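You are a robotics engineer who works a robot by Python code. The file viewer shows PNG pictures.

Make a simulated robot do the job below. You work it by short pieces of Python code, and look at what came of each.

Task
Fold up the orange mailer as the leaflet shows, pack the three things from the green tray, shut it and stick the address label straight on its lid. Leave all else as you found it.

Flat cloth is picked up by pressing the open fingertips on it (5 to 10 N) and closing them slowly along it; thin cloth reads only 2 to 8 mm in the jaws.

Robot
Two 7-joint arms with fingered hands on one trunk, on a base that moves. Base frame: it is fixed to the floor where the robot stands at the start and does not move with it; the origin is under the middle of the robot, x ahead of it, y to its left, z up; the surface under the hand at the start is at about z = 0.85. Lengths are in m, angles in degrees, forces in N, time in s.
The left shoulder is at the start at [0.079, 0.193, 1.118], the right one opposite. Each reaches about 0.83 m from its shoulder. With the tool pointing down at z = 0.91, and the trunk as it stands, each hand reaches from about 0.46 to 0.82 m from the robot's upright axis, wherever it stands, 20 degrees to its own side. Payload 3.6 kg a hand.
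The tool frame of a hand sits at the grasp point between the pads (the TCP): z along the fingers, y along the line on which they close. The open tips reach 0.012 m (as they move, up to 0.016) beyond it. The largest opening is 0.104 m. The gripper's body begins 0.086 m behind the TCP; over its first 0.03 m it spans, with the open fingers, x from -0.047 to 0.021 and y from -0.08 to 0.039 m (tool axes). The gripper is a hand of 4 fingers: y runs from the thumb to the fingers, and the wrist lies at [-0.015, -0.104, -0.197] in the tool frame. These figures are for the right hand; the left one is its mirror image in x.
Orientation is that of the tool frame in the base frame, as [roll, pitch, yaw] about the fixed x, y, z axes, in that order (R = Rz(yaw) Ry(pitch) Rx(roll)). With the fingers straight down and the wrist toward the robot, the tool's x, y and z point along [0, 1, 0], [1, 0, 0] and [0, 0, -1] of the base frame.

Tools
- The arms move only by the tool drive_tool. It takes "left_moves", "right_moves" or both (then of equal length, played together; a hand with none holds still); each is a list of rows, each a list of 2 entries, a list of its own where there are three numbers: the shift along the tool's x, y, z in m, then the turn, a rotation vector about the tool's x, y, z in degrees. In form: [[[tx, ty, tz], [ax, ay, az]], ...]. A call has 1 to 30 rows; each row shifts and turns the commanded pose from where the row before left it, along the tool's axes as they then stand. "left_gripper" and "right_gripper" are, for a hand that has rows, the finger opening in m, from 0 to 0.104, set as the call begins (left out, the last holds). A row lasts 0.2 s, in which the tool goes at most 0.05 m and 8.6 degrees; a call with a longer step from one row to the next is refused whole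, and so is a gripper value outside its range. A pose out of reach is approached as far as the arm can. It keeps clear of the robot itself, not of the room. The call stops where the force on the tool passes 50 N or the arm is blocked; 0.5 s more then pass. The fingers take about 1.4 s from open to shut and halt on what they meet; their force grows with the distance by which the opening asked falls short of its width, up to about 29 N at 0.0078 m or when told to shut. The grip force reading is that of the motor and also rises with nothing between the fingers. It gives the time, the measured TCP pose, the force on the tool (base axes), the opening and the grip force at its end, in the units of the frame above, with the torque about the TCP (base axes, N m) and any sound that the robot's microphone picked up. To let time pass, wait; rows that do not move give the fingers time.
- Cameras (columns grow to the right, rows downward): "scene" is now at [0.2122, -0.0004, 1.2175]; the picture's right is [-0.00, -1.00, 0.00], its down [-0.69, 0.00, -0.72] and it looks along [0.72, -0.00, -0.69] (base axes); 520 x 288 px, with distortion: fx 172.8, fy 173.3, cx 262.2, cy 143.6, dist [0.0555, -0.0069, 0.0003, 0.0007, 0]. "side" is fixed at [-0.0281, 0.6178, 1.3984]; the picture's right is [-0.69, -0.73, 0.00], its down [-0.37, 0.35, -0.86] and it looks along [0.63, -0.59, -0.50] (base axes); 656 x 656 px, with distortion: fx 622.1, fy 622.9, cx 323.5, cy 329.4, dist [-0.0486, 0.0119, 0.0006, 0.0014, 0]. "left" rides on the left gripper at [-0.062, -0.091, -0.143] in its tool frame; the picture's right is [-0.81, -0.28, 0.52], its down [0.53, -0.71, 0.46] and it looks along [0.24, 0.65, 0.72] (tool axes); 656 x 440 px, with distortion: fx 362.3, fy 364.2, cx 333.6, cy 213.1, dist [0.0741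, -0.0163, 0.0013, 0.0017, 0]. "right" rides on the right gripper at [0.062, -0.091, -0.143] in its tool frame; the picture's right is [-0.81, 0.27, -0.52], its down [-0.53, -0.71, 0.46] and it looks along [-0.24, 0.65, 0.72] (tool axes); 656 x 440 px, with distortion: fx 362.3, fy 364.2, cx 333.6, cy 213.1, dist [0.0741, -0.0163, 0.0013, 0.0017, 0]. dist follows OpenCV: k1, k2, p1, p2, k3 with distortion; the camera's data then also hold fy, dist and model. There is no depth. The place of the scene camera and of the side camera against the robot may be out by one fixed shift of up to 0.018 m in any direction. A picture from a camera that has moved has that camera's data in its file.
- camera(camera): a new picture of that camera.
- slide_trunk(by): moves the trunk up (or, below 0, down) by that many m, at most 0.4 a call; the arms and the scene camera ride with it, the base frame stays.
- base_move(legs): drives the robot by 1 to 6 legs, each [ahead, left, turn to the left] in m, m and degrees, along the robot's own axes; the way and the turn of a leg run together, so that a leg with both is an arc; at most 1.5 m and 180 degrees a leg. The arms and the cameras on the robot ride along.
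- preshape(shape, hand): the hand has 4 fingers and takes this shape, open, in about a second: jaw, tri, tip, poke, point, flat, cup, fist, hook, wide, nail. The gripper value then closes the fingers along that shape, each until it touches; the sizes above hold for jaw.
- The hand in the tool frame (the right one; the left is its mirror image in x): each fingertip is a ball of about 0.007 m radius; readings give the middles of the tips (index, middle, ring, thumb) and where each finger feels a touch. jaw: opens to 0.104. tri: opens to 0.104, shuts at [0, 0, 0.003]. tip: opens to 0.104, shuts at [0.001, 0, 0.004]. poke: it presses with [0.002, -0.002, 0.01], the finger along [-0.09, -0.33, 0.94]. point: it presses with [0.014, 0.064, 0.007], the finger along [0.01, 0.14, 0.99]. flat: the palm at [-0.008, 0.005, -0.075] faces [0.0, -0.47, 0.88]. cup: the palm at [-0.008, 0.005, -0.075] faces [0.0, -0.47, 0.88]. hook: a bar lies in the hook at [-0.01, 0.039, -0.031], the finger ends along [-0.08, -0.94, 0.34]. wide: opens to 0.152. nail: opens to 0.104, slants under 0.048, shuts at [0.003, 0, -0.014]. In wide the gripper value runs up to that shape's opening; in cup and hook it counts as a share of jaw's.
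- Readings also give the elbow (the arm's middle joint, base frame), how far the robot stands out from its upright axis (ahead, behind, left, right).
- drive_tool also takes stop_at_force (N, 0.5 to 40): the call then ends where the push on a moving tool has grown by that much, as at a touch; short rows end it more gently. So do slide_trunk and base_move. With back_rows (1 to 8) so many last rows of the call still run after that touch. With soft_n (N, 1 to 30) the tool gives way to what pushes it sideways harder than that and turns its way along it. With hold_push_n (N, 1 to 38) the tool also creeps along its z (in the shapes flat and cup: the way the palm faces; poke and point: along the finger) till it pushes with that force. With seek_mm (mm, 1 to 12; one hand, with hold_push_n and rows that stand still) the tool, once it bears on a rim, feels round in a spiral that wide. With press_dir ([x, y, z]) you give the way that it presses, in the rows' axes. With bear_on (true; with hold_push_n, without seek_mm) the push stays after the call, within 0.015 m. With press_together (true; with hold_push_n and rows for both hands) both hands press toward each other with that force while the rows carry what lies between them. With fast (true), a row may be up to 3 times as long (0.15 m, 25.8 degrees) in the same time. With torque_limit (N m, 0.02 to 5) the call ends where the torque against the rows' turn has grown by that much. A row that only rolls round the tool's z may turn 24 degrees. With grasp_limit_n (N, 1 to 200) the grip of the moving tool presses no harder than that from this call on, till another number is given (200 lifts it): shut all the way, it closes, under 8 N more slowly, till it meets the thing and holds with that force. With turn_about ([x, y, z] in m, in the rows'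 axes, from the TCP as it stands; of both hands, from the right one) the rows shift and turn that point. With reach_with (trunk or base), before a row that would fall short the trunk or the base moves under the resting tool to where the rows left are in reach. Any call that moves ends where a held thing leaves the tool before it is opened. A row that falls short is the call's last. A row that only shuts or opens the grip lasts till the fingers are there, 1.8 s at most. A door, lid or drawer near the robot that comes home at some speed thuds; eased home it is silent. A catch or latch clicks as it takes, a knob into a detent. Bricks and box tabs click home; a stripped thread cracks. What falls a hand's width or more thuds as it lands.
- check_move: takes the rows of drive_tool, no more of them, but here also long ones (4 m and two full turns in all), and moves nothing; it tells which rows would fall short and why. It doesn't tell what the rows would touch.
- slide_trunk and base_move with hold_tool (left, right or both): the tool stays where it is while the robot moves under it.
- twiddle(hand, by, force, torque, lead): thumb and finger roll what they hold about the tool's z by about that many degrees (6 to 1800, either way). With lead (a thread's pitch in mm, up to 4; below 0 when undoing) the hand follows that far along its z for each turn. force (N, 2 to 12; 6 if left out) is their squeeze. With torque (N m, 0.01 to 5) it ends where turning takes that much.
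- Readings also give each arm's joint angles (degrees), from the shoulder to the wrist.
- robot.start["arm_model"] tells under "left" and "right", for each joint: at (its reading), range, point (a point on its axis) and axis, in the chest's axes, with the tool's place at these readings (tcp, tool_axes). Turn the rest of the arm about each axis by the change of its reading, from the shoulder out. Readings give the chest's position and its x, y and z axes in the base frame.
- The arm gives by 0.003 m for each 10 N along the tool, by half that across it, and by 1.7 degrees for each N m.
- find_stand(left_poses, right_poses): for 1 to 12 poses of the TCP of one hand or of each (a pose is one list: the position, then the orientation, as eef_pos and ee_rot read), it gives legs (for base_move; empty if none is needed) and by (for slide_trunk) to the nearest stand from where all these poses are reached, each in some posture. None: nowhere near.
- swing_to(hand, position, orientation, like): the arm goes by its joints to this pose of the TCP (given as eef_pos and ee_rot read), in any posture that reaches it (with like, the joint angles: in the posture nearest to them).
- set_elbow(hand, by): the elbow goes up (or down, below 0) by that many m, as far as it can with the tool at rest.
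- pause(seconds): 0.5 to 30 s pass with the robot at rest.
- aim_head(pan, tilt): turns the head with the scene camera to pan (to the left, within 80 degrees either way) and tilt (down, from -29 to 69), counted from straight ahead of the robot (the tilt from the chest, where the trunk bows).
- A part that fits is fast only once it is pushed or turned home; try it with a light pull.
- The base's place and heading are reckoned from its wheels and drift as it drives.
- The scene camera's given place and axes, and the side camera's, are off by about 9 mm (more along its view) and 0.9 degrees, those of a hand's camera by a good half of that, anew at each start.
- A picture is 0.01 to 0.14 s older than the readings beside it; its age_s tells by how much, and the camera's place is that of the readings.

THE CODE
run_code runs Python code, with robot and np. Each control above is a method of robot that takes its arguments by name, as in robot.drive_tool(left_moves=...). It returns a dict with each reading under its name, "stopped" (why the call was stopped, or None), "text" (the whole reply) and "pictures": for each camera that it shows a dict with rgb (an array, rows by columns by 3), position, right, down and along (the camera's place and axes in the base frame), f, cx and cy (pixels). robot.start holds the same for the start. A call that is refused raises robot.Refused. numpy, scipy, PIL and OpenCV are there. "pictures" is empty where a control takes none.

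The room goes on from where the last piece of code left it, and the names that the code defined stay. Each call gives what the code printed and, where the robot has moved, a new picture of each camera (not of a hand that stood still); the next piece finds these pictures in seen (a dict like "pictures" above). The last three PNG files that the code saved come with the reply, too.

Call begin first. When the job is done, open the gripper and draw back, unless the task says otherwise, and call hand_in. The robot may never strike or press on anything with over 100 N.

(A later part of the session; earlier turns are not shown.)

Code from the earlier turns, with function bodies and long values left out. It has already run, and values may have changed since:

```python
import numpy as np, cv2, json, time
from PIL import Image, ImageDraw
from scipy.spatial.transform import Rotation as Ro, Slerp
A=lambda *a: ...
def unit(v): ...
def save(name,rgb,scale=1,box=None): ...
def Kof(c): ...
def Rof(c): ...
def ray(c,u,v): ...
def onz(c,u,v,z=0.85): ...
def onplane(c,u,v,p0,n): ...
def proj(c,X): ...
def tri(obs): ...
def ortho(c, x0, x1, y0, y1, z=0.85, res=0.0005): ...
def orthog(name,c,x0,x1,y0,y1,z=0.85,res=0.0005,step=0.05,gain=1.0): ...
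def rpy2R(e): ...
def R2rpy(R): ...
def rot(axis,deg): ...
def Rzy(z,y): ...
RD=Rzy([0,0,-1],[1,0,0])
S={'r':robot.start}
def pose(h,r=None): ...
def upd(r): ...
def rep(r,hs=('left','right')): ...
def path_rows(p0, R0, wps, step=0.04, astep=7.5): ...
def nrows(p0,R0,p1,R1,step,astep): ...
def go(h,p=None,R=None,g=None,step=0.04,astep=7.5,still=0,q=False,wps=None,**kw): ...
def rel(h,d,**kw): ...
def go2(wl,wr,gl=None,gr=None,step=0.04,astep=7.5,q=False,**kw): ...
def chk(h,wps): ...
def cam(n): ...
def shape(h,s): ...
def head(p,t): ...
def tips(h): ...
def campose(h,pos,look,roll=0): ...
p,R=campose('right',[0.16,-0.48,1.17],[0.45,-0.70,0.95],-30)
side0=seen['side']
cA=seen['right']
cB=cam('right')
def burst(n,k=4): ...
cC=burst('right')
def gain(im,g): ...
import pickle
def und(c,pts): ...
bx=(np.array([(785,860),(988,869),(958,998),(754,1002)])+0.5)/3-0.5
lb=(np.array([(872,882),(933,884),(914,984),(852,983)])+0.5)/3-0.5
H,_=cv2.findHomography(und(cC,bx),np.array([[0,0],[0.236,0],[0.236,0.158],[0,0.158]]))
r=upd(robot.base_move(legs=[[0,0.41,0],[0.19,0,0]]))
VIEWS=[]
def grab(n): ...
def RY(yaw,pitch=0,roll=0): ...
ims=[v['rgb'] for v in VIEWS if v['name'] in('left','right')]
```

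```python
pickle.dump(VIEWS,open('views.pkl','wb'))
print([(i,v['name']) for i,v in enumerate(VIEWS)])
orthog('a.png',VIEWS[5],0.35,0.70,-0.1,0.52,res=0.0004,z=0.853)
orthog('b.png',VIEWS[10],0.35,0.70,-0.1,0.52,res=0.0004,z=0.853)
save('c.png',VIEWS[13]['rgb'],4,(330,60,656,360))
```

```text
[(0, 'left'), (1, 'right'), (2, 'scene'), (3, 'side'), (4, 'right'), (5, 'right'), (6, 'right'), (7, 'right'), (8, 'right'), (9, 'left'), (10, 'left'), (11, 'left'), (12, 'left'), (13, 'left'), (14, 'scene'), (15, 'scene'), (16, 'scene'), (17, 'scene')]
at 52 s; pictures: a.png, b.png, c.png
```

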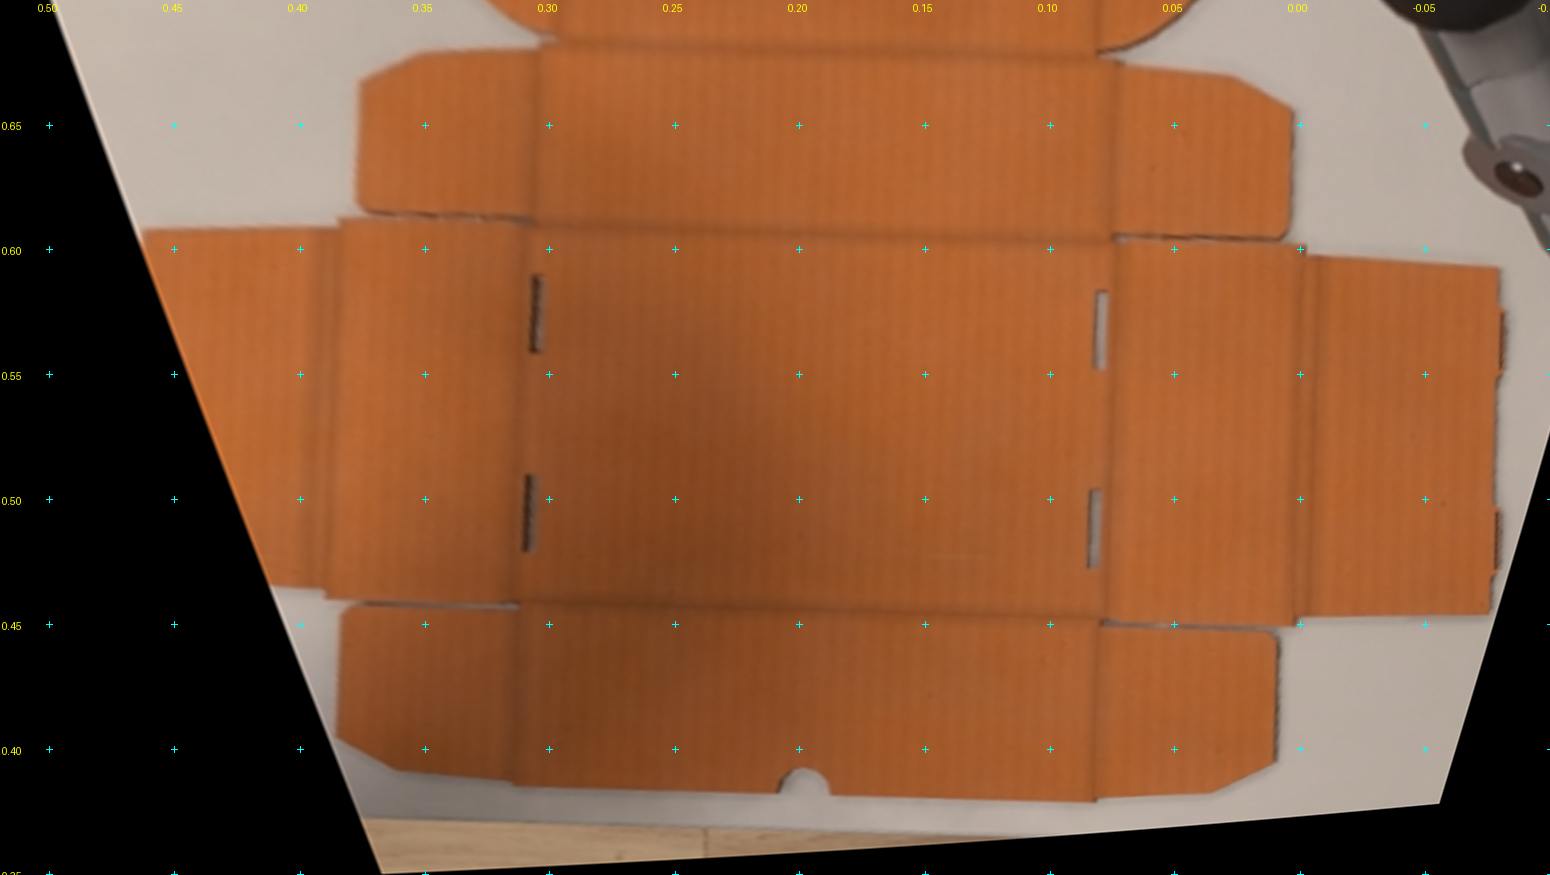

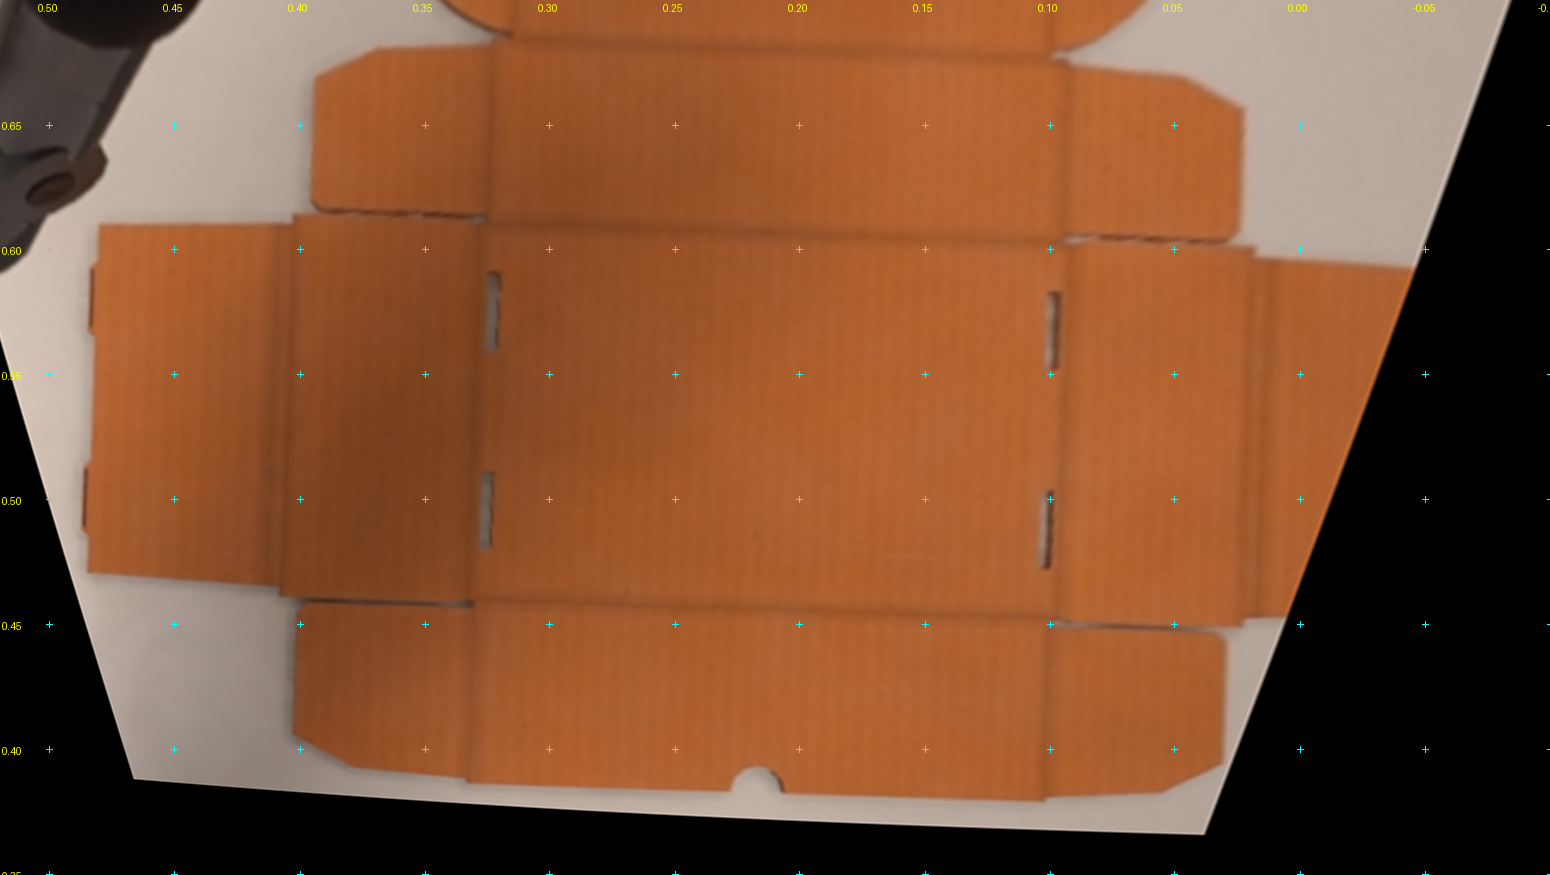

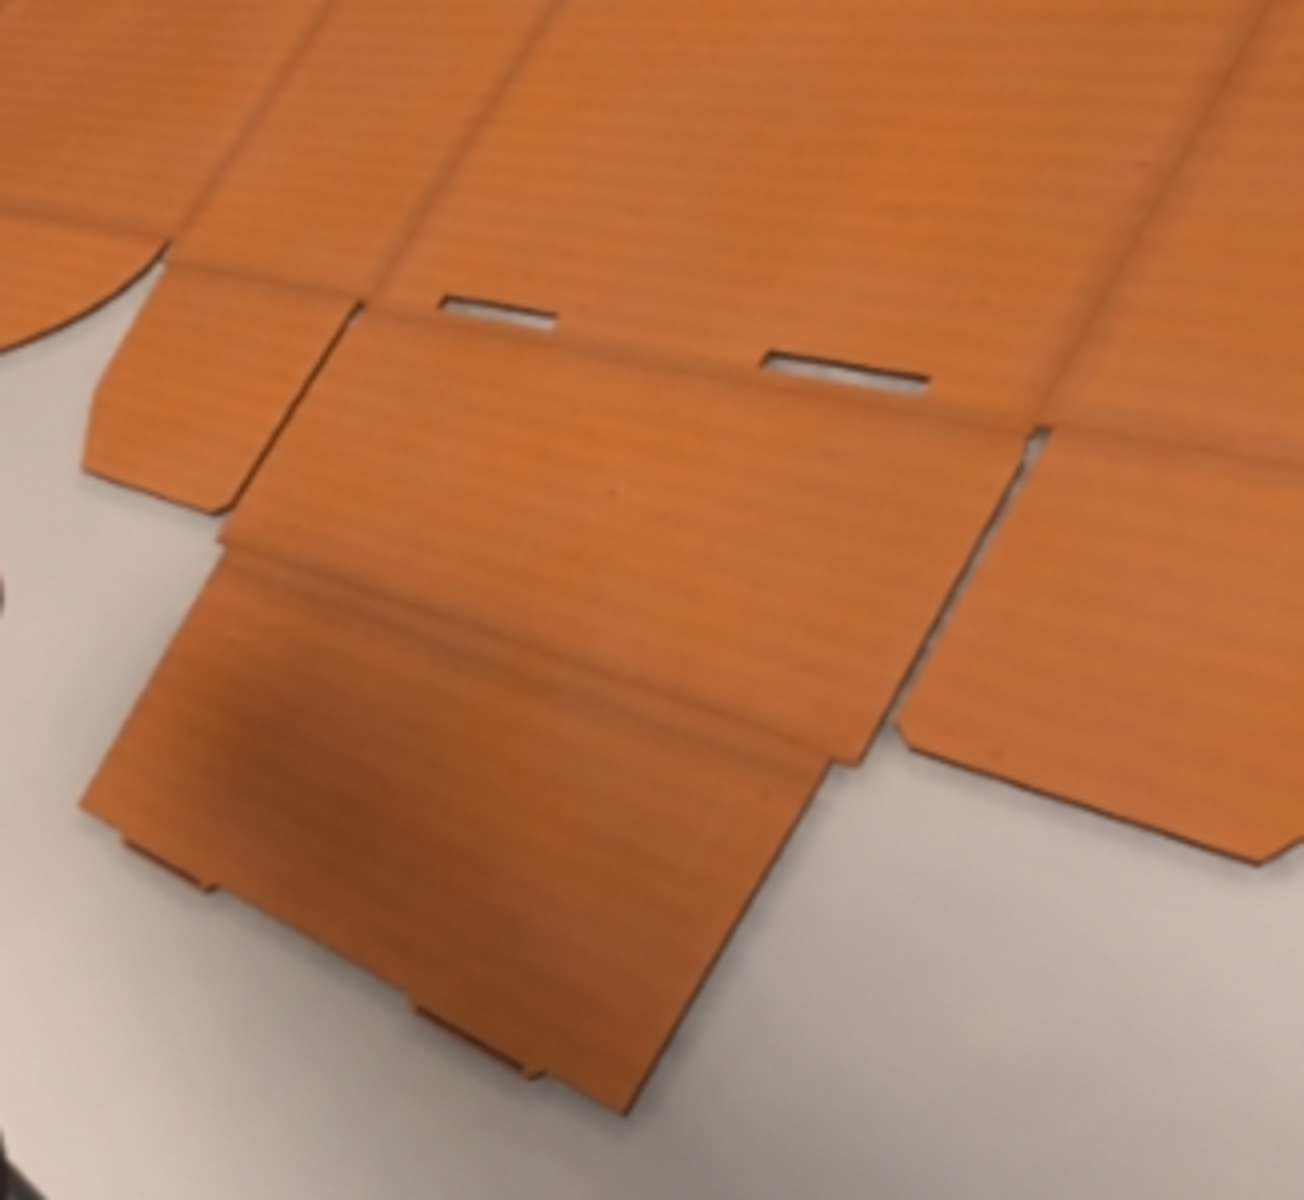

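```python
lib3 = r'''
from scipy.optimize import least_squares
from scipy.ndimage import map_coordinates, gaussian_filter
DIM=dict(d=0.0755,w=0.1175,wf=0.1155,Hf=0.0725,Hb=0.0735,El=0.070,e0=0.0015,e1=0.0705,e2=0.069,e3=0.056,e4=0.046,
 sd=0.0765,Hs=0.075,St=0.0065,Hi=0.072,i0=0.0725,i1=0.0695,Ll=0.146,wl=0.108,wt=0.104,Lt=0.066,Wg=0.065,g0=0.066,g1=0.118,g2=0.140,sl0=0.024,sl1=0.055,sw0=0.1095,sw1=0.115)
def panels(m):
    d,w,wf=m['d'],m['w'],m['wf']; Pn={}
    # name: parent, hinge point, outward dir, polygon (flat coords), list of free edge indices
    Pn['floor']=(None,None,None,[(-d,-w),(d,-w),(d,w),(-d,w)],[])
    xf=-d-m['Hf']; xb=d+m['Hb']; xl=xb+m['Ll']; xt=xl+m['Lt']
    Pn['front']=('floor',(-d,0),(-1,0),[(-d,wf),(xf,wf),(xf,0.0104),(xf+0.0074,0.0074),(xf+0.0104,0),(xf+0.0074,-0.0074),(xf,-0.0104),(xf,-wf),(-d,-wf)],[1,6])
    Pn['back']=('floor',(d,0),(1,0),[(d,wf),(xb,wf),(xb,-wf),(d,-wf)],[])
    Pn['lid']=('back',(xb,0),(1,0),[(xb,m['wl']),(xl,m['wl']),(xl,-m['wl']),(xb,-m['wl'])],[])
    wt=m['wt']
    Pn['tuck']=('lid',(xl,0),(1,0),[(xl,wt),(xt-0.02,wt),(xt-0.006,wt-0.006),(xt,wt-0.02),(xt,-wt+0.02),(xt-0.006,-wt+0.006),(xt-0.02,-wt),(xl,-wt)],[0,3,6])
    for s,n in((1,'L'),(-1,'R')):
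        for t,pn,en in((-1,'front','fe'),(1,'back','be')):
            Pn[en+n]=(pn,(0,s*wf),(0,s),[(t*(d+m['e0']),s*wf),(t*(d+m['e0']+0.001),s*(wf+m['El']-0.003)),(t*(d+m['e0']+0.004),s*(wf+m['El'])),(t*(d+m['e3']),s*(wf+m['El'])),(t*(d+m['e2']),s*(wf+m['e4'])),(t*(d+m['e1']),s*wf)],[2,3,4])
        y1=w+m['Hs']; y2=y1+m['St']; y3=y2+m['Hi']; sd=m['sd']; i0=m['i0']; i1=m['i1']
        Pn['side'+n]=('floor',(0,s*w),(0,s),[(-sd,s*w),(-sd,s*y1),(sd,s*y1),(sd,s*w)],[])
        Pn['strip'+n]=('side'+n,(0,s*y1),(0,s),[(-i0,s*y1),(-i0,s*y2),(i0,s*y2),(i0,s*y1)],[])
        Pn['in'+n]=('strip'+n,(0,s*y2),(0,s),[(-i0,s*y2),(-i1,s*y3),(-0.054,s*y3),(-0.052,s*(y3+0.002)),(-0.027,s*(y3+0.002)),(-0.025,s*y3),(0.025,s*y3),(0.027,s*(y3+0.002)),(0.052,s*(y3+0.002)),(0.054,s*y3),(i1,s*y3),(i0,s*y2)],[0,1,5,9,10])
        wl=m['wl']; g=m['Wg']
        Pn['wing'+n]=('lid',(0,s*wl),(0,s),[(xb+0.002,s*wl),(xb+0.007,s*(wl+0.017)),(xb+0.018,s*(wl+0.032)),(xb+0.040,s*(wl+0.050)),(xb+m['g0'],s*(wl+g)),(xb+m['g1'],s*(wl+g)),(xb+m['g2'],s*wl)],[4,5])
        for t in(1,-1):
            Pn['slot%s%d'%(n,t)]=('floor',None,None,[(t*m['sl0'],s*m['sw0']),(t*m['sl1'],s*m['sw0']),(t*m['sl1'],s*m['sw1']),(t*m['sl0'],s*m['sw1'])],[0,2])
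    return Pn
def frames(st,m=None):
    Pn=panels(m or DIM); T={}
    T0=np.eye(4); T0[:3,:3]=rot([0,0,1],st['yaw'])@rot([0,1,0],st.get('pitch',0))@rot([1,0,0],st.get('roll',0)); T0[:3,3]=[st['x'],st['y'],st['z']]
    for n,(par,hp,od,poly,fe) in Pn.items():
        if par is None: T[n]=T0; continue
        if hp is None: T[n]=T[par]; continue
        ax=np.cross([od[0],od[1],0],[0,0,1.]); Rr=rot(ax,st.get(n,0.)); h=np.array([hp[0],hp[1],-0.00075]); M=np.eye(4); M[:3,:3]=Rr; M[:3,3]=h-Rr@h; T[n]=T[par]@M
    return Pn,T
def polys(st,m=None):
    Pn,T=frames(st,m)
    return {n:(np.c_[np.array(Pn[n][3]),np.zeros(len(Pn[n][3])),np.ones(len(Pn[n][3]))]@T[n].T)[:,:3] for n in Pn}
def pw(st,n,x,y,z=0):
    Pn,T=frames(st); return (T[n]@np.array([x,y,z,1.]))[:3]
CORR={n:np.zeros(6) for n in('left','right','scene','side')}
def fix(c,n=None,corr=None):
    if c.get('fixed'): return c
    n=n or c['name']; k=CORR[n] if corr is None else corr; R=Rof(c); U,_,Vt=np.linalg.svd(R); R=U@Vt
    R2=Ro.from_rotvec(k[3:]).as_matrix()@R; d=dict(c); d['position']=np.array(c['position'])+R.T@k[:3]; d['right'],d['down'],d['along']=R2; d['fixed']=True; d['name']=n
    return d
def draw(c,st,scale=2,box=None,extra=None,g=1.0,only=None):
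    im=Image.fromarray(np.clip(c['rgb']*float(g),0,255).astype(np.uint8)); box=box or (0,0,im.width,im.height); im=im.crop(box); im=im.resize((int(im.width*scale),int(im.height*scale)),Image.BICUBIC); d=ImageDraw.Draw(im)
    f=lambda X:(proj(c,X)+0.5-np.array(box[:2]))*scale-0.5
    if st:
      for n,X in polys(st).items():
        if only and n not in only: continue
        X=np.vstack([X,X[:1]]); Y=np.vstack([np.linspace(X[i],X[i+1],6) for i in range(len(X)-1)]); uv=f(Y)
        for a,b in zip(uv[:-1],uv[1:]):
            if np.isfinite(a).all() and np.isfinite(b).all(): d.line([*a,*b],fill=(0,255,255),width=1)
    if extra is not None:
        for u,v in f(extra):
            if np.isfinite(u): d.ellipse([u-3,v-3,u+3,v+3],outline=(0,255,0))
    return im
def orange(rgb):
    r=rgb.astype(float); return r[...,0]-r[...,2]
'''
open('lib3.py','w').write(lib3); exec(lib3)
HM={}
m=np.zeros((440,656),np.uint8)
cv2.fillPoly(m,[np.array([(330,200),(360,160),(410,125),(470,120),(656,180),(656,440),(262,440),(280,390),(335,330),(355,260),(365,240),(335,225)])],1); HM['right']=m
m=np.zeros((440,656),np.uint8)
cv2.fillPoly(m,[np.array([(342,200),(310,160),(260,125),(200,120),(0,180),(0,440),(410,440),(392,390),(338,330),(318,260),(305,240),(338,225)])],1); HM['left']=m
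def edge_pts(st,m):
    Pn=panels(m); X=polys(st,m); out=[];tg=[];ins=[]
    for n in Pn:
        x=X[n]; cen=x.mean(0)
        for i in Pn[n][4]:
            a,b=x[i],x[(i+1)%len(x)]
            for t in ([0.25,0.5,0.75] if not(n in('front','tuck')) else np.linspace(0.1,0.9,6)):
                p=a+(b-a)*t; out.append(p); tg.append(p+unit(b-a)*0.002); ins.append(p+(unit(cen-p)*0.002)*(-1 if n.startswith('slot') else 1))
    return np.array(out),np.array(tg),np.array(ins)
ST=dict(x=0.5315,y=0.204,z=0.852,yaw=-1.7)
ANG=['front','back','lid','tuck','feL','feR','beL','beR','sideL','sideR','inL','inR','wingL','wingR']
VV=[v for v in VIEWS if v['name']!='side']+[dict(side0,name='side')]
def assoc(rad):
    X,Tg,In=edge_pts(ST,DIM); obs=[]
    for vi,v in enumerate(VV):
        c=fix(v); uv=proj(c,X); t=proj(c,Tg)-uv; t/=np.linalg.norm(t,axis=1)[:,None]; nn=np.c_[-t[:,1],t[:,0]]; sg=np.sign(((proj(c,In)-uv)*nn).sum(1)); nn*=sg[:,None]
        O=gaussian_filter(orange(v['rgb']),0.6); Hh,Ww=O.shape; rr=rad if v['name']!='scene' else max(2,rad/2); s=np.arange(-rr,rr+.01,0.25); idx=[];pt=[];no=[]
        for i in range(len(X)):
            u=uv[i]
            if not np.isfinite(u).all() or u[0]<rr+2 or u[1]<rr+2 or u[0]>Ww-rr-2 or u[1]>Hh-rr-2: continue
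            if v['name'] in HM and HM[v['name']][int(u[1]),int(u[0])]: continue
            pr=map_coordinates(O,[u[1]+s*nn[i,1],u[0]+s*nn[i,0]],order=3,prefilter=False); gr=np.gradient(pr)*4; j=np.argmax(gr)
            if gr[j]<10 or j<2 or j>len(s)-3: continue
            wv=gr[j-2:j+3]; sj=s[j]+0.25*0.5*(gr[j-1]-gr[j+1])/(gr[j-1]-2*gr[j]+gr[j+1]-1e-9)
            idx.append(i); pt.append(u+sj*nn[i]); no.append(nn[i])
        obs.append((np.array(idx,int),np.array(pt).reshape(-1,2),np.array(no).reshape(-1,2)))
    return obs
def solve(obs,dims,angs,fs):
    keys=['x','y','z','yaw']+angs; names=list(CORR); D0=dict(DIM)
    x0=np.r_[[ST.get(k,0.) for k in keys],[DIM[k] for k in dims],np.concatenate([CORR[n] for n in names])]
    def un(x):
        st=dict(ST); st.update(zip(keys,x)); m=dict(DIM); m.update(zip(dims,x[len(keys):])); C=dict(zip(names,x[len(keys)+len(dims):].reshape(-1,6))); return st,m,C
    def f(x):
        st,m,C=un(x); X=edge_pts(st,m)[0]; res=[]
        for v,(idx,pt,no) in zip(VV,obs):
            if len(idx): res.append(np.nan_to_num(((proj(fix(v,corr=C[v['name']]),X[idx])-pt)*no).sum(1)))
        for n in names: k=0.4 if n!='side' else 0.1; res+= [C[n][:3]/0.005*k,C[n][3:]/0.008*k]
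        res.append([(m[k]-D0[k])/0.005 for k in dims]); res.append([st[k]/10 for k in angs])
        return np.concatenate(res)
    s=least_squares(f,x0,loss='soft_l1',f_scale=fs,x_scale='jac',max_nfev=15); st,m,C=un(s.x); ST.update(st); DIM.update(m); CORR.update(C); print('med res',np.median(abs(s.fun)),len(s.fun))
t0=time.time()
for rad in(16,12,8): solve(assoc(rad),[],[],2)
print(ST,CORR,time.time()-t0)
ims=[draw(fix(VV[i]),ST,1.2) for i in (4,9,7,11)]
Image.fromarray(np.vstack([np.hstack(ims[:2]),np.hstack(ims[2:])])).save('a.png')
```

```text
med res 0.471741281057721 1488
med res 0.47341260032425864 1600
med res 0.48454004250220006 1630
{'x': np.float64(0.5333990846553419), 'y': np.float64(0.2020174460446381), 'z': np.float64(0.8552846761440968), 'yaw': np.float64(-1.6204738289359768)} {'left': array([ 0.0014, -0.0114, -0.0004,  0.0029,  0.005 ,  0.0026]), 'right': array([-0.0052, -0.0109,  0.0003,  0.0029, -0.0124,  0.0058]), 'scene': array([-0.0037, -0.0116,  0.0221,  0.0067,  0.001 ,  0.0067]), 'side': array([-0.0087, -0.0116,  0.0076, -0.0001, -0.0155,  0.0125])} 7.65606164932251
at 52 s; pictures: a.png
```

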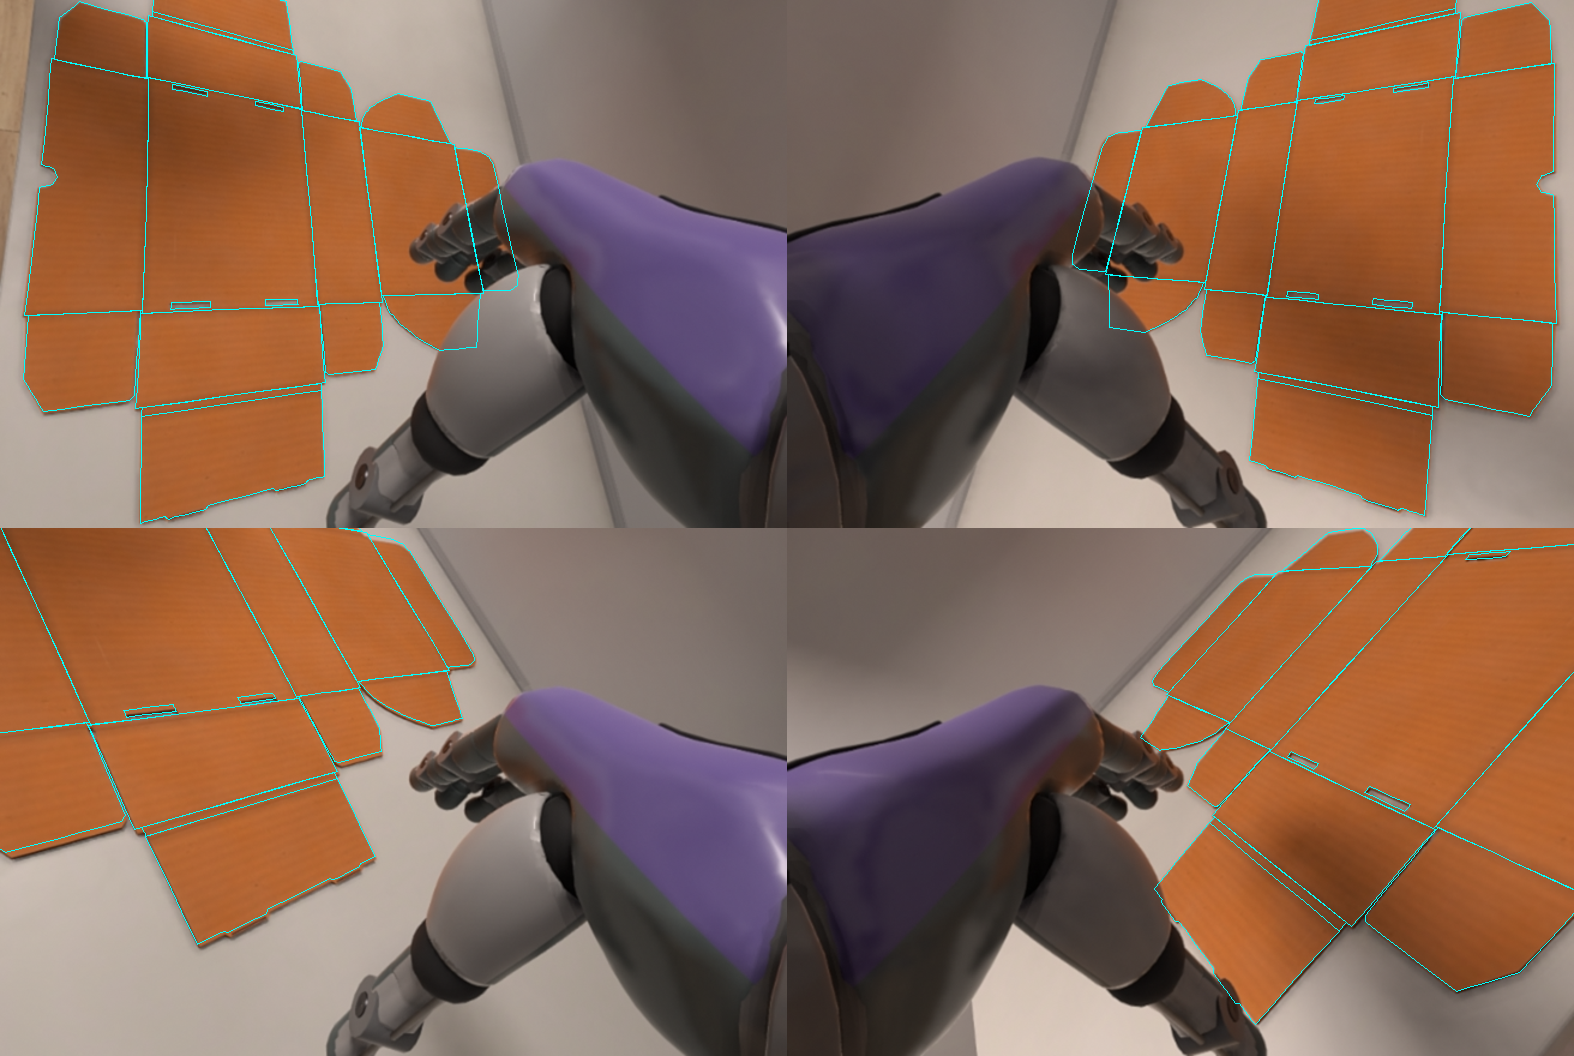

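```python
dims=['Hf','El','e3','e4','e2','Hi','i0','i1','wt','Lt','Wg','g1','g2','sw0','sw1']
for rad in(5,4): solve(assoc(rad),dims,ANG,0.7)
print({k:round(float(v),4) for k,v in ST.items()}); print({k:round(float(v),4) for k,v in DIM.items()}); print(CORR)
go('left',[0.50,0.50,1.02],RD,q=True)
for h,y in(('right',-0.15),('left',0.56)):
    go(h,[0.55,y,0.90],RD,q=True)
    r=go(h,[0.55,y,0.872],RD,q=True)
    r=go(h,[0.55,y,0.852],RD,step=0.002,stop_at_force=3)
    print(tips(h))
    go(h,[0.55,y,0.95],RD,q=True)
```

```text
med res 0.3318522365943366 1664
med res 0.33424017253580107 1682
{'x': 0.5339, 'y': 0.202, 'z': 0.8514, 'yaw': -1.4789, 'front': -0.4552, 'back': 1.2756, 'lid': -1.5284, 'tuck': -0.736, 'feL': 0.1361, 'feR': -0.1219, 'beL': -0.3431, 'beR': -1.2539, 'sideL': 0.5317, 'sideR': -0.4779, 'inL': -1.0416, 'inR': 0.5455, 'wingL': -0.2405, 'wingR': -1.1673}
{'d': 0.0755, 'w': 0.1175, 'wf': 0.1155, 'Hf': 0.0759, 'Hb': 0.0735, 'El': 0.0742, 'e0': 0.0015, 'e1': 0.0705, 'e2': 0.0727, 'e3': 0.058, 'e4': 0.0449, 'sd': 0.0765, 'Hs': 0.075, 'St': 0.0065, 'Hi': 0.0767, 'i0': 0.074, 'i1': 0.0709, 'Ll': 0.146, 'wl': 0.108, 'wt': 0.1051, 'Lt': 0.0775, 'Wg': 0.0672, 'g0': 0.066, 'g1': 0.1229, 'g2': 0.1466, 'sl0': 0.024, 'sl1': 0.055, 'sw0': 0.1116, 'sw1': 0.1169}
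{'left': array([-0.0004, -0.007 , -0.0045,  0.001 ,  0.0053,  0.007 ]), 'right': array([-0.0029, -0.0052, -0.0031, -0.0037, -0.0112,  0.0044]), 'scene': array([-0.003 , -0.006 ,  0.0177,  0.    ,  0.0026,  0.007 ]), 'side': array([-0.0028, -0.0093, -0.0057, -0.0015, -0.0102,  0.01  ])}
t 57.8 stopped: stopped in row 8 (right hand): the force on the tool changed by as much as was asked; the commanded pose now lies on the row's line, as far along as the tool got
  right [0.5509, -0.1484, 0.8621] [179.9, 0.0, 89.7] F [-0.6, -1.1, 1.0] M [-0.03, -0.03, -0.03] w 0.1037 g 0.0
  * right_touch : [None, [-0.0094, 0.0617, 0.0119], None, None]
  * right joints allow a turn about the tool's z of : [100.0, -80.0]
  * stopped in row 8 (right hand) : the force on the tool changed by as much as was asked; the commanded pose now lies on the row's line, as far along as the tool got
[[ 0.6089 -0.1431  0.859 ]
 [ 0.6102 -0.1596  0.8581]
 [ 0.6094 -0.1768  0.8622]
 [ 0.4924 -0.1484  0.8599]]
t 62.8 stopped: stopped in row 7 (left hand): the force on the tool changed by as much as was asked; the commanded pose now lies on the row's line, as far along as the tool got
  left [0.5507, 0.5613, 0.8613] [179.7, 0.1, 89.9] F [0.6, -0.2, 1.3] M [0.02, -0.08, -0.01] w 0.1035 g 0.1
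  * left_touch : [None, [0.0095, 0.0618, 0.0114], None, None]
  * left joints allow a turn about the tool's z of : [80.0, -130.0]
  * stopped in row 7 (left hand) : the force on the tool changed by as much as was asked; the commanded pose now lies on the row's line, as far along as the tool got
[[0.6087 0.5552 0.8582]
 [0.6103 0.5724 0.8578]
 [0.6107 0.5899 0.8609]
 [0.4914 0.5611 0.8583]]
at 64 s; pictures: scene, right, left, side
```

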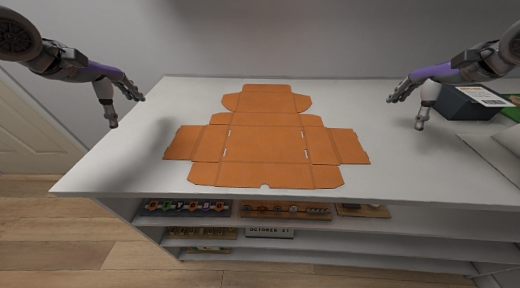

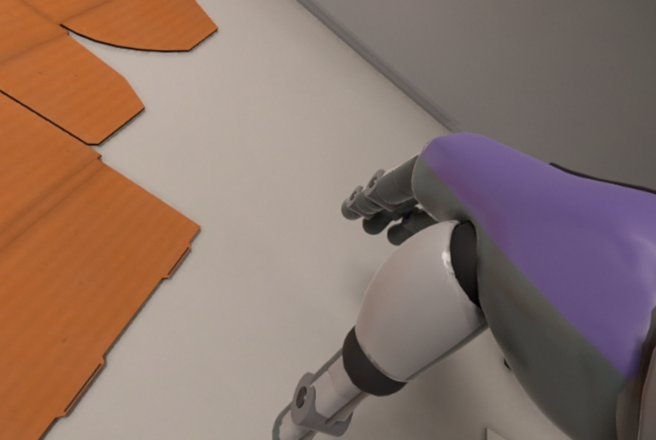

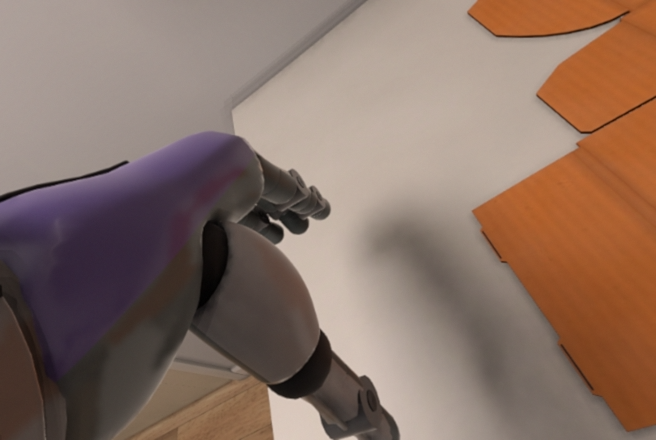

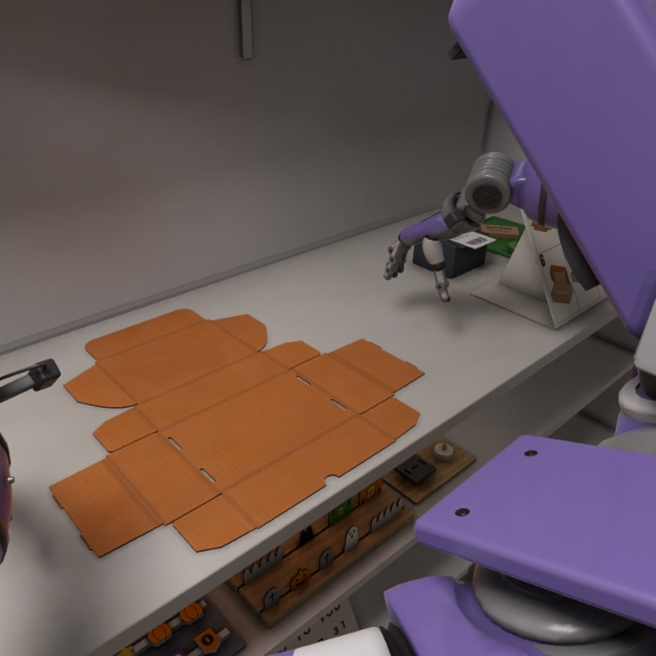

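```python
for n in('left','right'): VV.append(dict(seen[n],name=n))
for k in ANG: ST[k]=0.
ST['z']=0.8515
def crease_pts(st,m):
    Pn,T=frames(st,m); X=polys(st,m); out=[];tg=[]
    for n in Pn:
        if Pn[n][1] is None or n.startswith(('strip','in')): continue
        a,b=X[n][0],X[n][-1]
        for t in ([0.25,0.5,0.75] if not n.startswith('side') else [0.07,0.45,0.5,0.55,0.93]):
            p=a+(b-a)*t; out.append(p); tg.append(p+unit(b-a)*0.002)
    for s in 'LR':
        x=X['strip'+s]; a=(x[0]+x[1])/2; b=(x[2]+x[3])/2
    return np.array(out),np.array(tg)
def assoc_c(rad):
    X,Tg=crease_pts(ST,DIM); obs=[]
    for v in VV:
        idx=[];pt=[];no=[]
        if v['name'] in HM:
            c=fix(v); uv=proj(c,X); t=proj(c,Tg)-uv; t/=np.linalg.norm(t,axis=1)[:,None]; nn=np.c_[-t[:,1],t[:,0]]
            O=gaussian_filter(v['rgb'][...,0].astype(float),1.0); s=np.arange(-rad-4,rad+4.01,0.25)
            for i,u in enumerate(uv):
                if not np.isfinite(u).all() or u[0]<16 or u[1]<16 or u[0]>640 or u[1]>424 or HM[v['name']][int(u[1]),int(u[0])]: continue
                pr=np.mean([map_coordinates(O,[u[1]+s*nn[i,1]+k*t[i,1],u[0]+s*nn[i,0]+k*t[i,0]],order=1) for k in range(-5,6)],0)
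                e=(pr[:-32]+pr[32:])/2-pr[16:-16]; j=np.argmax(e)
                if e[j]<3 or j==0 or j==len(e)-1: continue
                idx.append(i); pt.append(u+s[j+16]*nn[i]); no.append(nn[i])
        obs.append((np.array(idx,int),np.array(pt).reshape(-1,2),np.array(no).reshape(-1,2)))
    return obs
def solve2(obs,obc,dims,fs):
    keys=['x','y','yaw']; names=list(CORR); D0=dict(DIM)
    x0=np.r_[[ST[k] for k in keys],[DIM[k] for k in dims],np.concatenate([CORR[n] for n in names])]
    def un(x):
        st=dict(ST); st.update(zip(keys,x)); m=dict(DIM); m.update(zip(dims,x[len(keys):])); C=dict(zip(names,x[len(keys)+len(dims):].reshape(-1,6))); return st,m,C
    def f(x):
        st,m,C=un(x); X=edge_pts(st,m)[0]; Xc=crease_pts(st,m)[0]; res=[]
        for v,o1,o2 in zip(VV,obs,obc):
            c=fix(v,corr=C[v['name']])
            for XX,(idx,pt,no) in((X,o1),(Xc,o2)):
                if len(idx): res.append(np.nan_to_num(((proj(c,XX[idx])-pt)*no).sum(1)))
        for n in names: k=0.6 if n!='side' else 0.1; res+= [C[n][:3]/0.005*k,C[n][3:]/0.008*k]
        res.append([(m[k]-D0[k])/0.01 for k in dims])
        return np.concatenate(res)
    s=least_squares(f,x0,loss='soft_l1',f_scale=fs,x_scale='jac',max_nfev=15); st,m,C=un(s.x); ST.update(st); DIM.update(m); CORR.update(C); print('med res',np.median(abs(s.fun)),len(s.fun))
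dims2=dims+['d','w','wf','Hb','Ll','wl','sl0','sl1']
for rad in(7,5,4): solve2(assoc(rad),assoc_c(rad),dims2,0.7)
print({k:round(float(v),4) for k,v in ST.items()}); print({k:round(float(v),4) for k,v in DIM.items()}); print(CORR)
ims=[draw(fix(VV[-2]),ST,1.2,extra=tips('left')),draw(fix(VV[-1]),ST,1.2,extra=tips('right')),draw(fix(VV[4]),ST,1.2),draw(fix(VV[9]),ST,1.2)]
Image.fromarray(np.vstack([np.hstack(ims[:2]),np.hstack(ims[2:])])).save('a.png')
```

```text
med res 0.3573502378146853 2072
med res 0.34825650597458385 2084
med res 0.34923157061396715 2087
{'x': 0.5345, 'y': 0.2019, 'z': 0.8515, 'yaw': -1.5884, 'front': 0.0, 'back': 0.0, 'lid': 0.0, 'tuck': 0.0, 'feL': 0.0, 'feR': 0.0, 'beL': 0.0, 'beR': 0.0, 'sideL': 0.0, 'sideR': 0.0, 'inL': 0.0, 'inR': 0.0, 'wingL': 0.0, 'wingR': 0.0}
{'d': 0.077, 'w': 0.1204, 'wf': 0.1174, 'Hf': 0.0747, 'Hb': 0.0747, 'El': 0.0724, 'e0': 0.0015, 'e1': 0.0705, 'e2': 0.0711, 'e3': 0.0568, 'e4': 0.0439, 'sd': 0.0765, 'Hs': 0.075, 'St': 0.0065, 'Hi': 0.0737, 'i0': 0.074, 'i1': 0.071, 'Ll': 0.1505, 'wl': 0.1095, 'wt': 0.1049, 'Lt': 0.0692, 'Wg': 0.0659, 'g0': 0.066, 'g1': 0.1203, 'g2': 0.144, 'sl0': 0.0239, 'sl1': 0.0548, 'sw0': 0.1117, 'sw1': 0.117}
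{'left': array([-0.0018, -0.0069, -0.0039, -0.0003,  0.0029,  0.0061]), 'right': array([-0.003 , -0.0056, -0.0034, -0.0022, -0.0122,  0.0041]), 'scene': array([-0.0037, -0.0069,  0.0179,  0.0009,  0.001 ,  0.0069]), 'side': array([-0.0054, -0.0093, -0.0056, -0.0018, -0.0128,  0.0108])}
at 64 s; pictures: a.png
```

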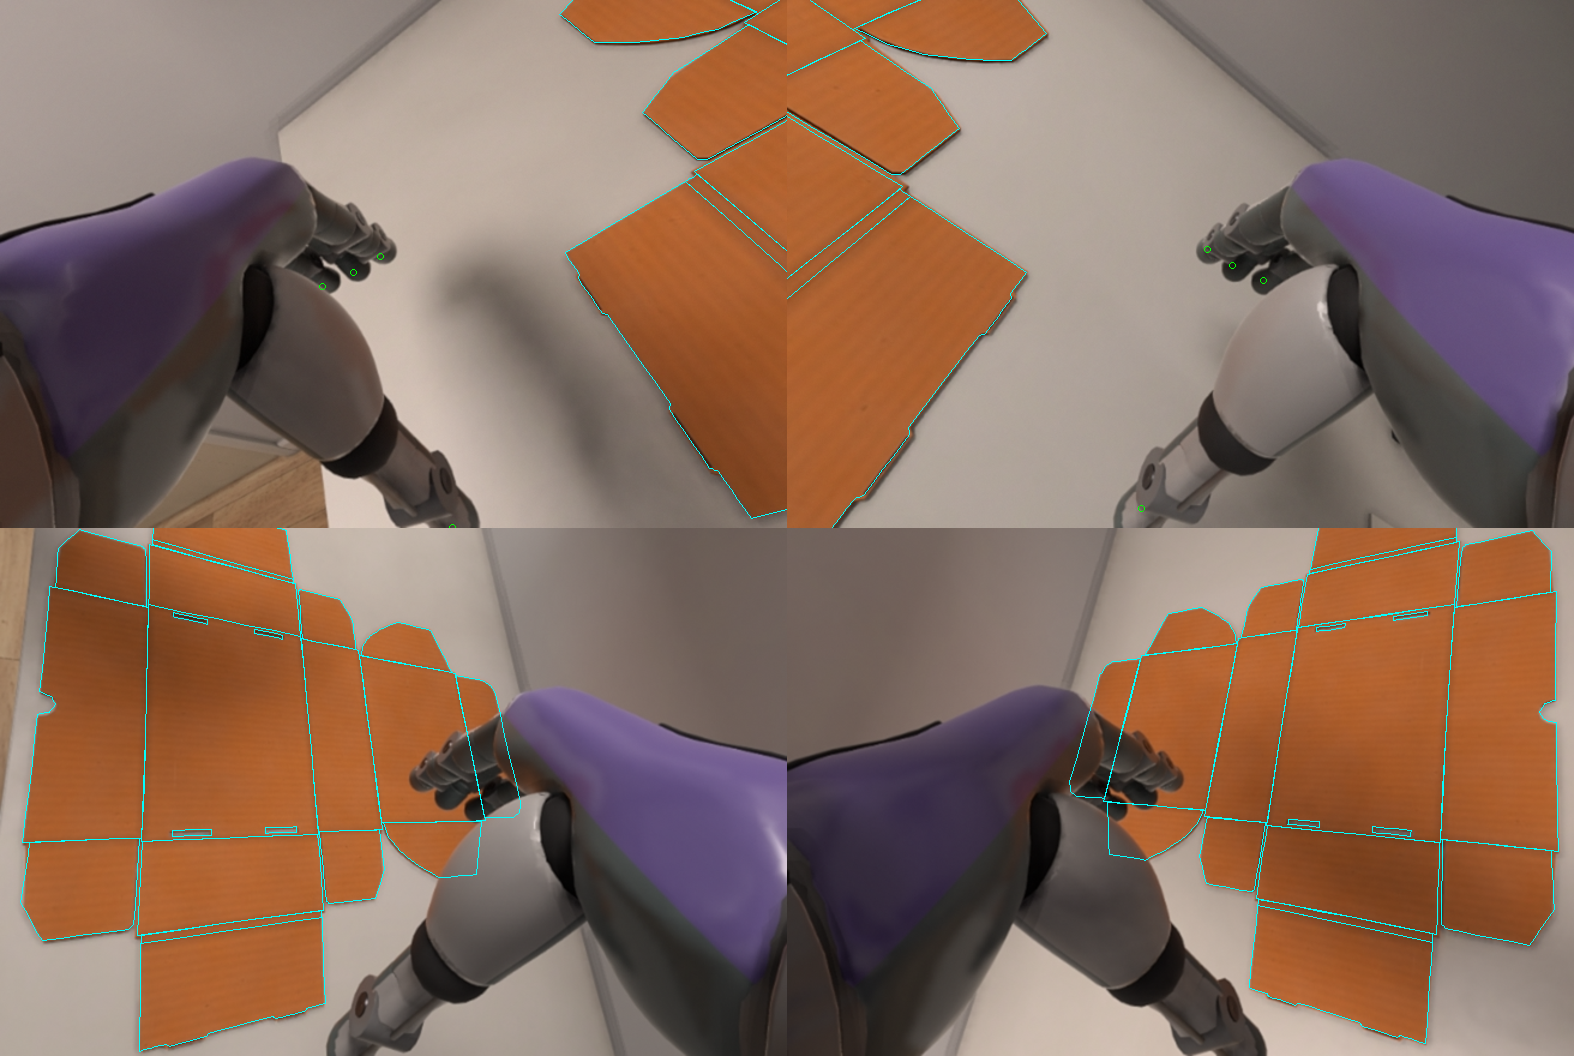

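```python
pickle.dump((ST,DIM,CORR),open('cal.pkl','wb'))
ST0=dict(ST)
def C(n,k=1):
    c=burst(n,k) if k>1 else cam(n); c['name']=n; return fix(c)
go('right',[0.55,0.10,0.97],RD,q=True)
pL,RL=campose('left',[0.50,0.36,1.06],[0.62,0.14,0.99],25)
print(pL,R2rpy(RL)); chk('left',[(pL,RL)])
pL,RL=campose('left',[0.52,0.38,1.10],[0.68,0.18,0.98],30)
print(pL,R2rpy(RL)); chk('left',[(pL,RL)])
```

```text
[0.5915 0.2263 0.9839] [145.0932  11.6941  17.005 ]
every row is in reach
left fingertips at the last pose, as now bent (base frame): [[0.607, 0.18, 1.016], [0.624, 0.183, 1.012], [0.64, 0.19, 1.013], [0.571, 0.269, 0.95]]
[0.6266 0.2769 0.9997] [155.4998   8.9875  27.1817]
every row is in reach
left fingertips at the last pose, as now bent (base frame): [[0.65, 0.228, 1.023], [0.665, 0.235, 1.019], [0.681, 0.243, 1.021], [0.599, 0.322, 0.974]]
at 66 s; pictures: scene, right, side
```

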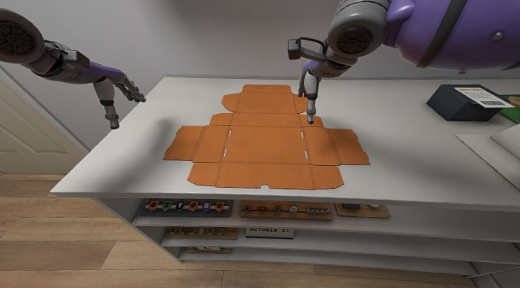

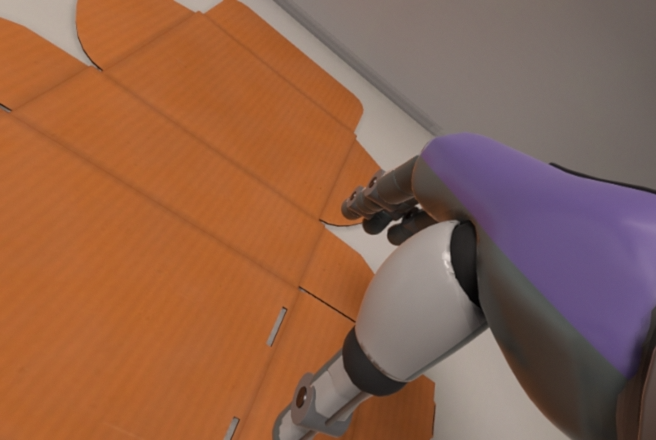

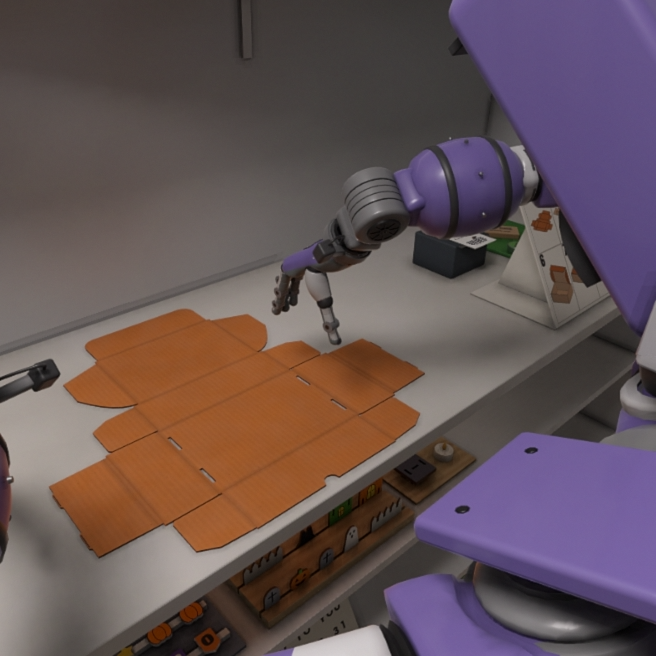

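```python
go('left',[0.58,0.45,1.0],RD,q=True)
go('left',pL,RL)
ims=[];SH={}
for s,g in [('jaw',0.104),('jaw',0.0),('nail',0.045),('nail',0.02),('nail',0.0),('tip',0.0),('poke',None),('point',None),('flat',None),('hook',None)]:
    if S['r']['right_shape']!=s: shape('right',s)
    if g is not None: go('right',g=g,still=2,q=True)
    c=C('left',2); SH[(s,g)]=(c,pose('right'),S['r']['right_fingertips'])
    print(s,g,S['r']['right_fingertips'],S['r']['right_gripper_width'])
    im=draw(c,None,1.5,(390,30,656,330),extra=tips('right'),g=1.4); ImageDraw.Draw(im).text((5,5),'%s %s'%(s,g)); ims.append(np.array(im))
Image.fromarray(np.vstack([np.hstack(ims[:5]),np.hstack(ims[5:])])).save('a.png')
```

```text
t 69.0 stopped: None
  left [0.6255, 0.2773, 1.0003] [155.0, 9.1, 26.6] F [0.2, -0.1, 0.3] M [0.05, 0.0, -0.01] w 0.1035 g 0.0
  * left joints allow a turn about the tool's z of : [20.0, -150.0]
jaw 0.104 [[0.0056, 0.058, 0.0032], [-0.0109, 0.0594, 0.0041], [-0.0281, 0.0586, 0.0], [-0.0003, -0.0585, 0.0021]] 0.1035
jaw 0.0 [[0.0068, 0.0002, 0.0024], [-0.0076, 0.0023, 0.0038], [-0.0273, 0.0038, 0.0007], [-0.0004, 0.0024, 0.0002]] 0.0
nail 0.045 [[0.0021, 0.03, -0.0133], [-0.0075, -0.0033, -0.0469], [-0.0247, -0.0072, -0.0552], [0.0009, -0.0299, -0.0146]] 0.0444
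nail 0.02 [[0.0022, 0.0166, -0.0145], [-0.0089, -0.0038, -0.047], [-0.0247, -0.0072, -0.0552], [0.0026, -0.0181, -0.0154]] 0.0199
nail 0.0 [[0.0041, 0.0033, -0.0149], [-0.0079, -0.0039, -0.0499], [-0.0246, -0.0073, -0.059], [0.0028, -0.006, -0.0141]] 0.0003
tip 0.0 [[0.0016, 0.0011, 0.0026], [-0.0073, -0.0042, -0.0498], [-0.0254, -0.0068, -0.0572], [-0.0016, -0.0062, 0.0035]] 0.0002
poke None [[0.002, 0.0032, 0.004], [-0.0098, -0.0031, -0.0438], [-0.0249, -0.0069, -0.0499], [0.0122, -0.0005, -0.0386]] 0.0002
point None [[0.0125, 0.0634, 0.0007], [-0.0093, -0.0076, -0.0538], [-0.0251, -0.0112, -0.0564], [0.0185, 0.0327, -0.0273]] 0.0002
flat None [[0.0113, 0.0919, -0.0185], [-0.012, 0.1002, -0.012], [-0.0322, 0.0885, -0.015], [0.0405, 0.0561, -0.0465]] 0.0002
hook None [[0.0078, 0.0353, -0.014], [-0.0116, 0.0396, -0.0096], [-0.0275, 0.0347, -0.0143], [0.0484, 0.0487, -0.0422]] 0.0399
at 91 s; pictures: scene, right, left, side, a.png
```

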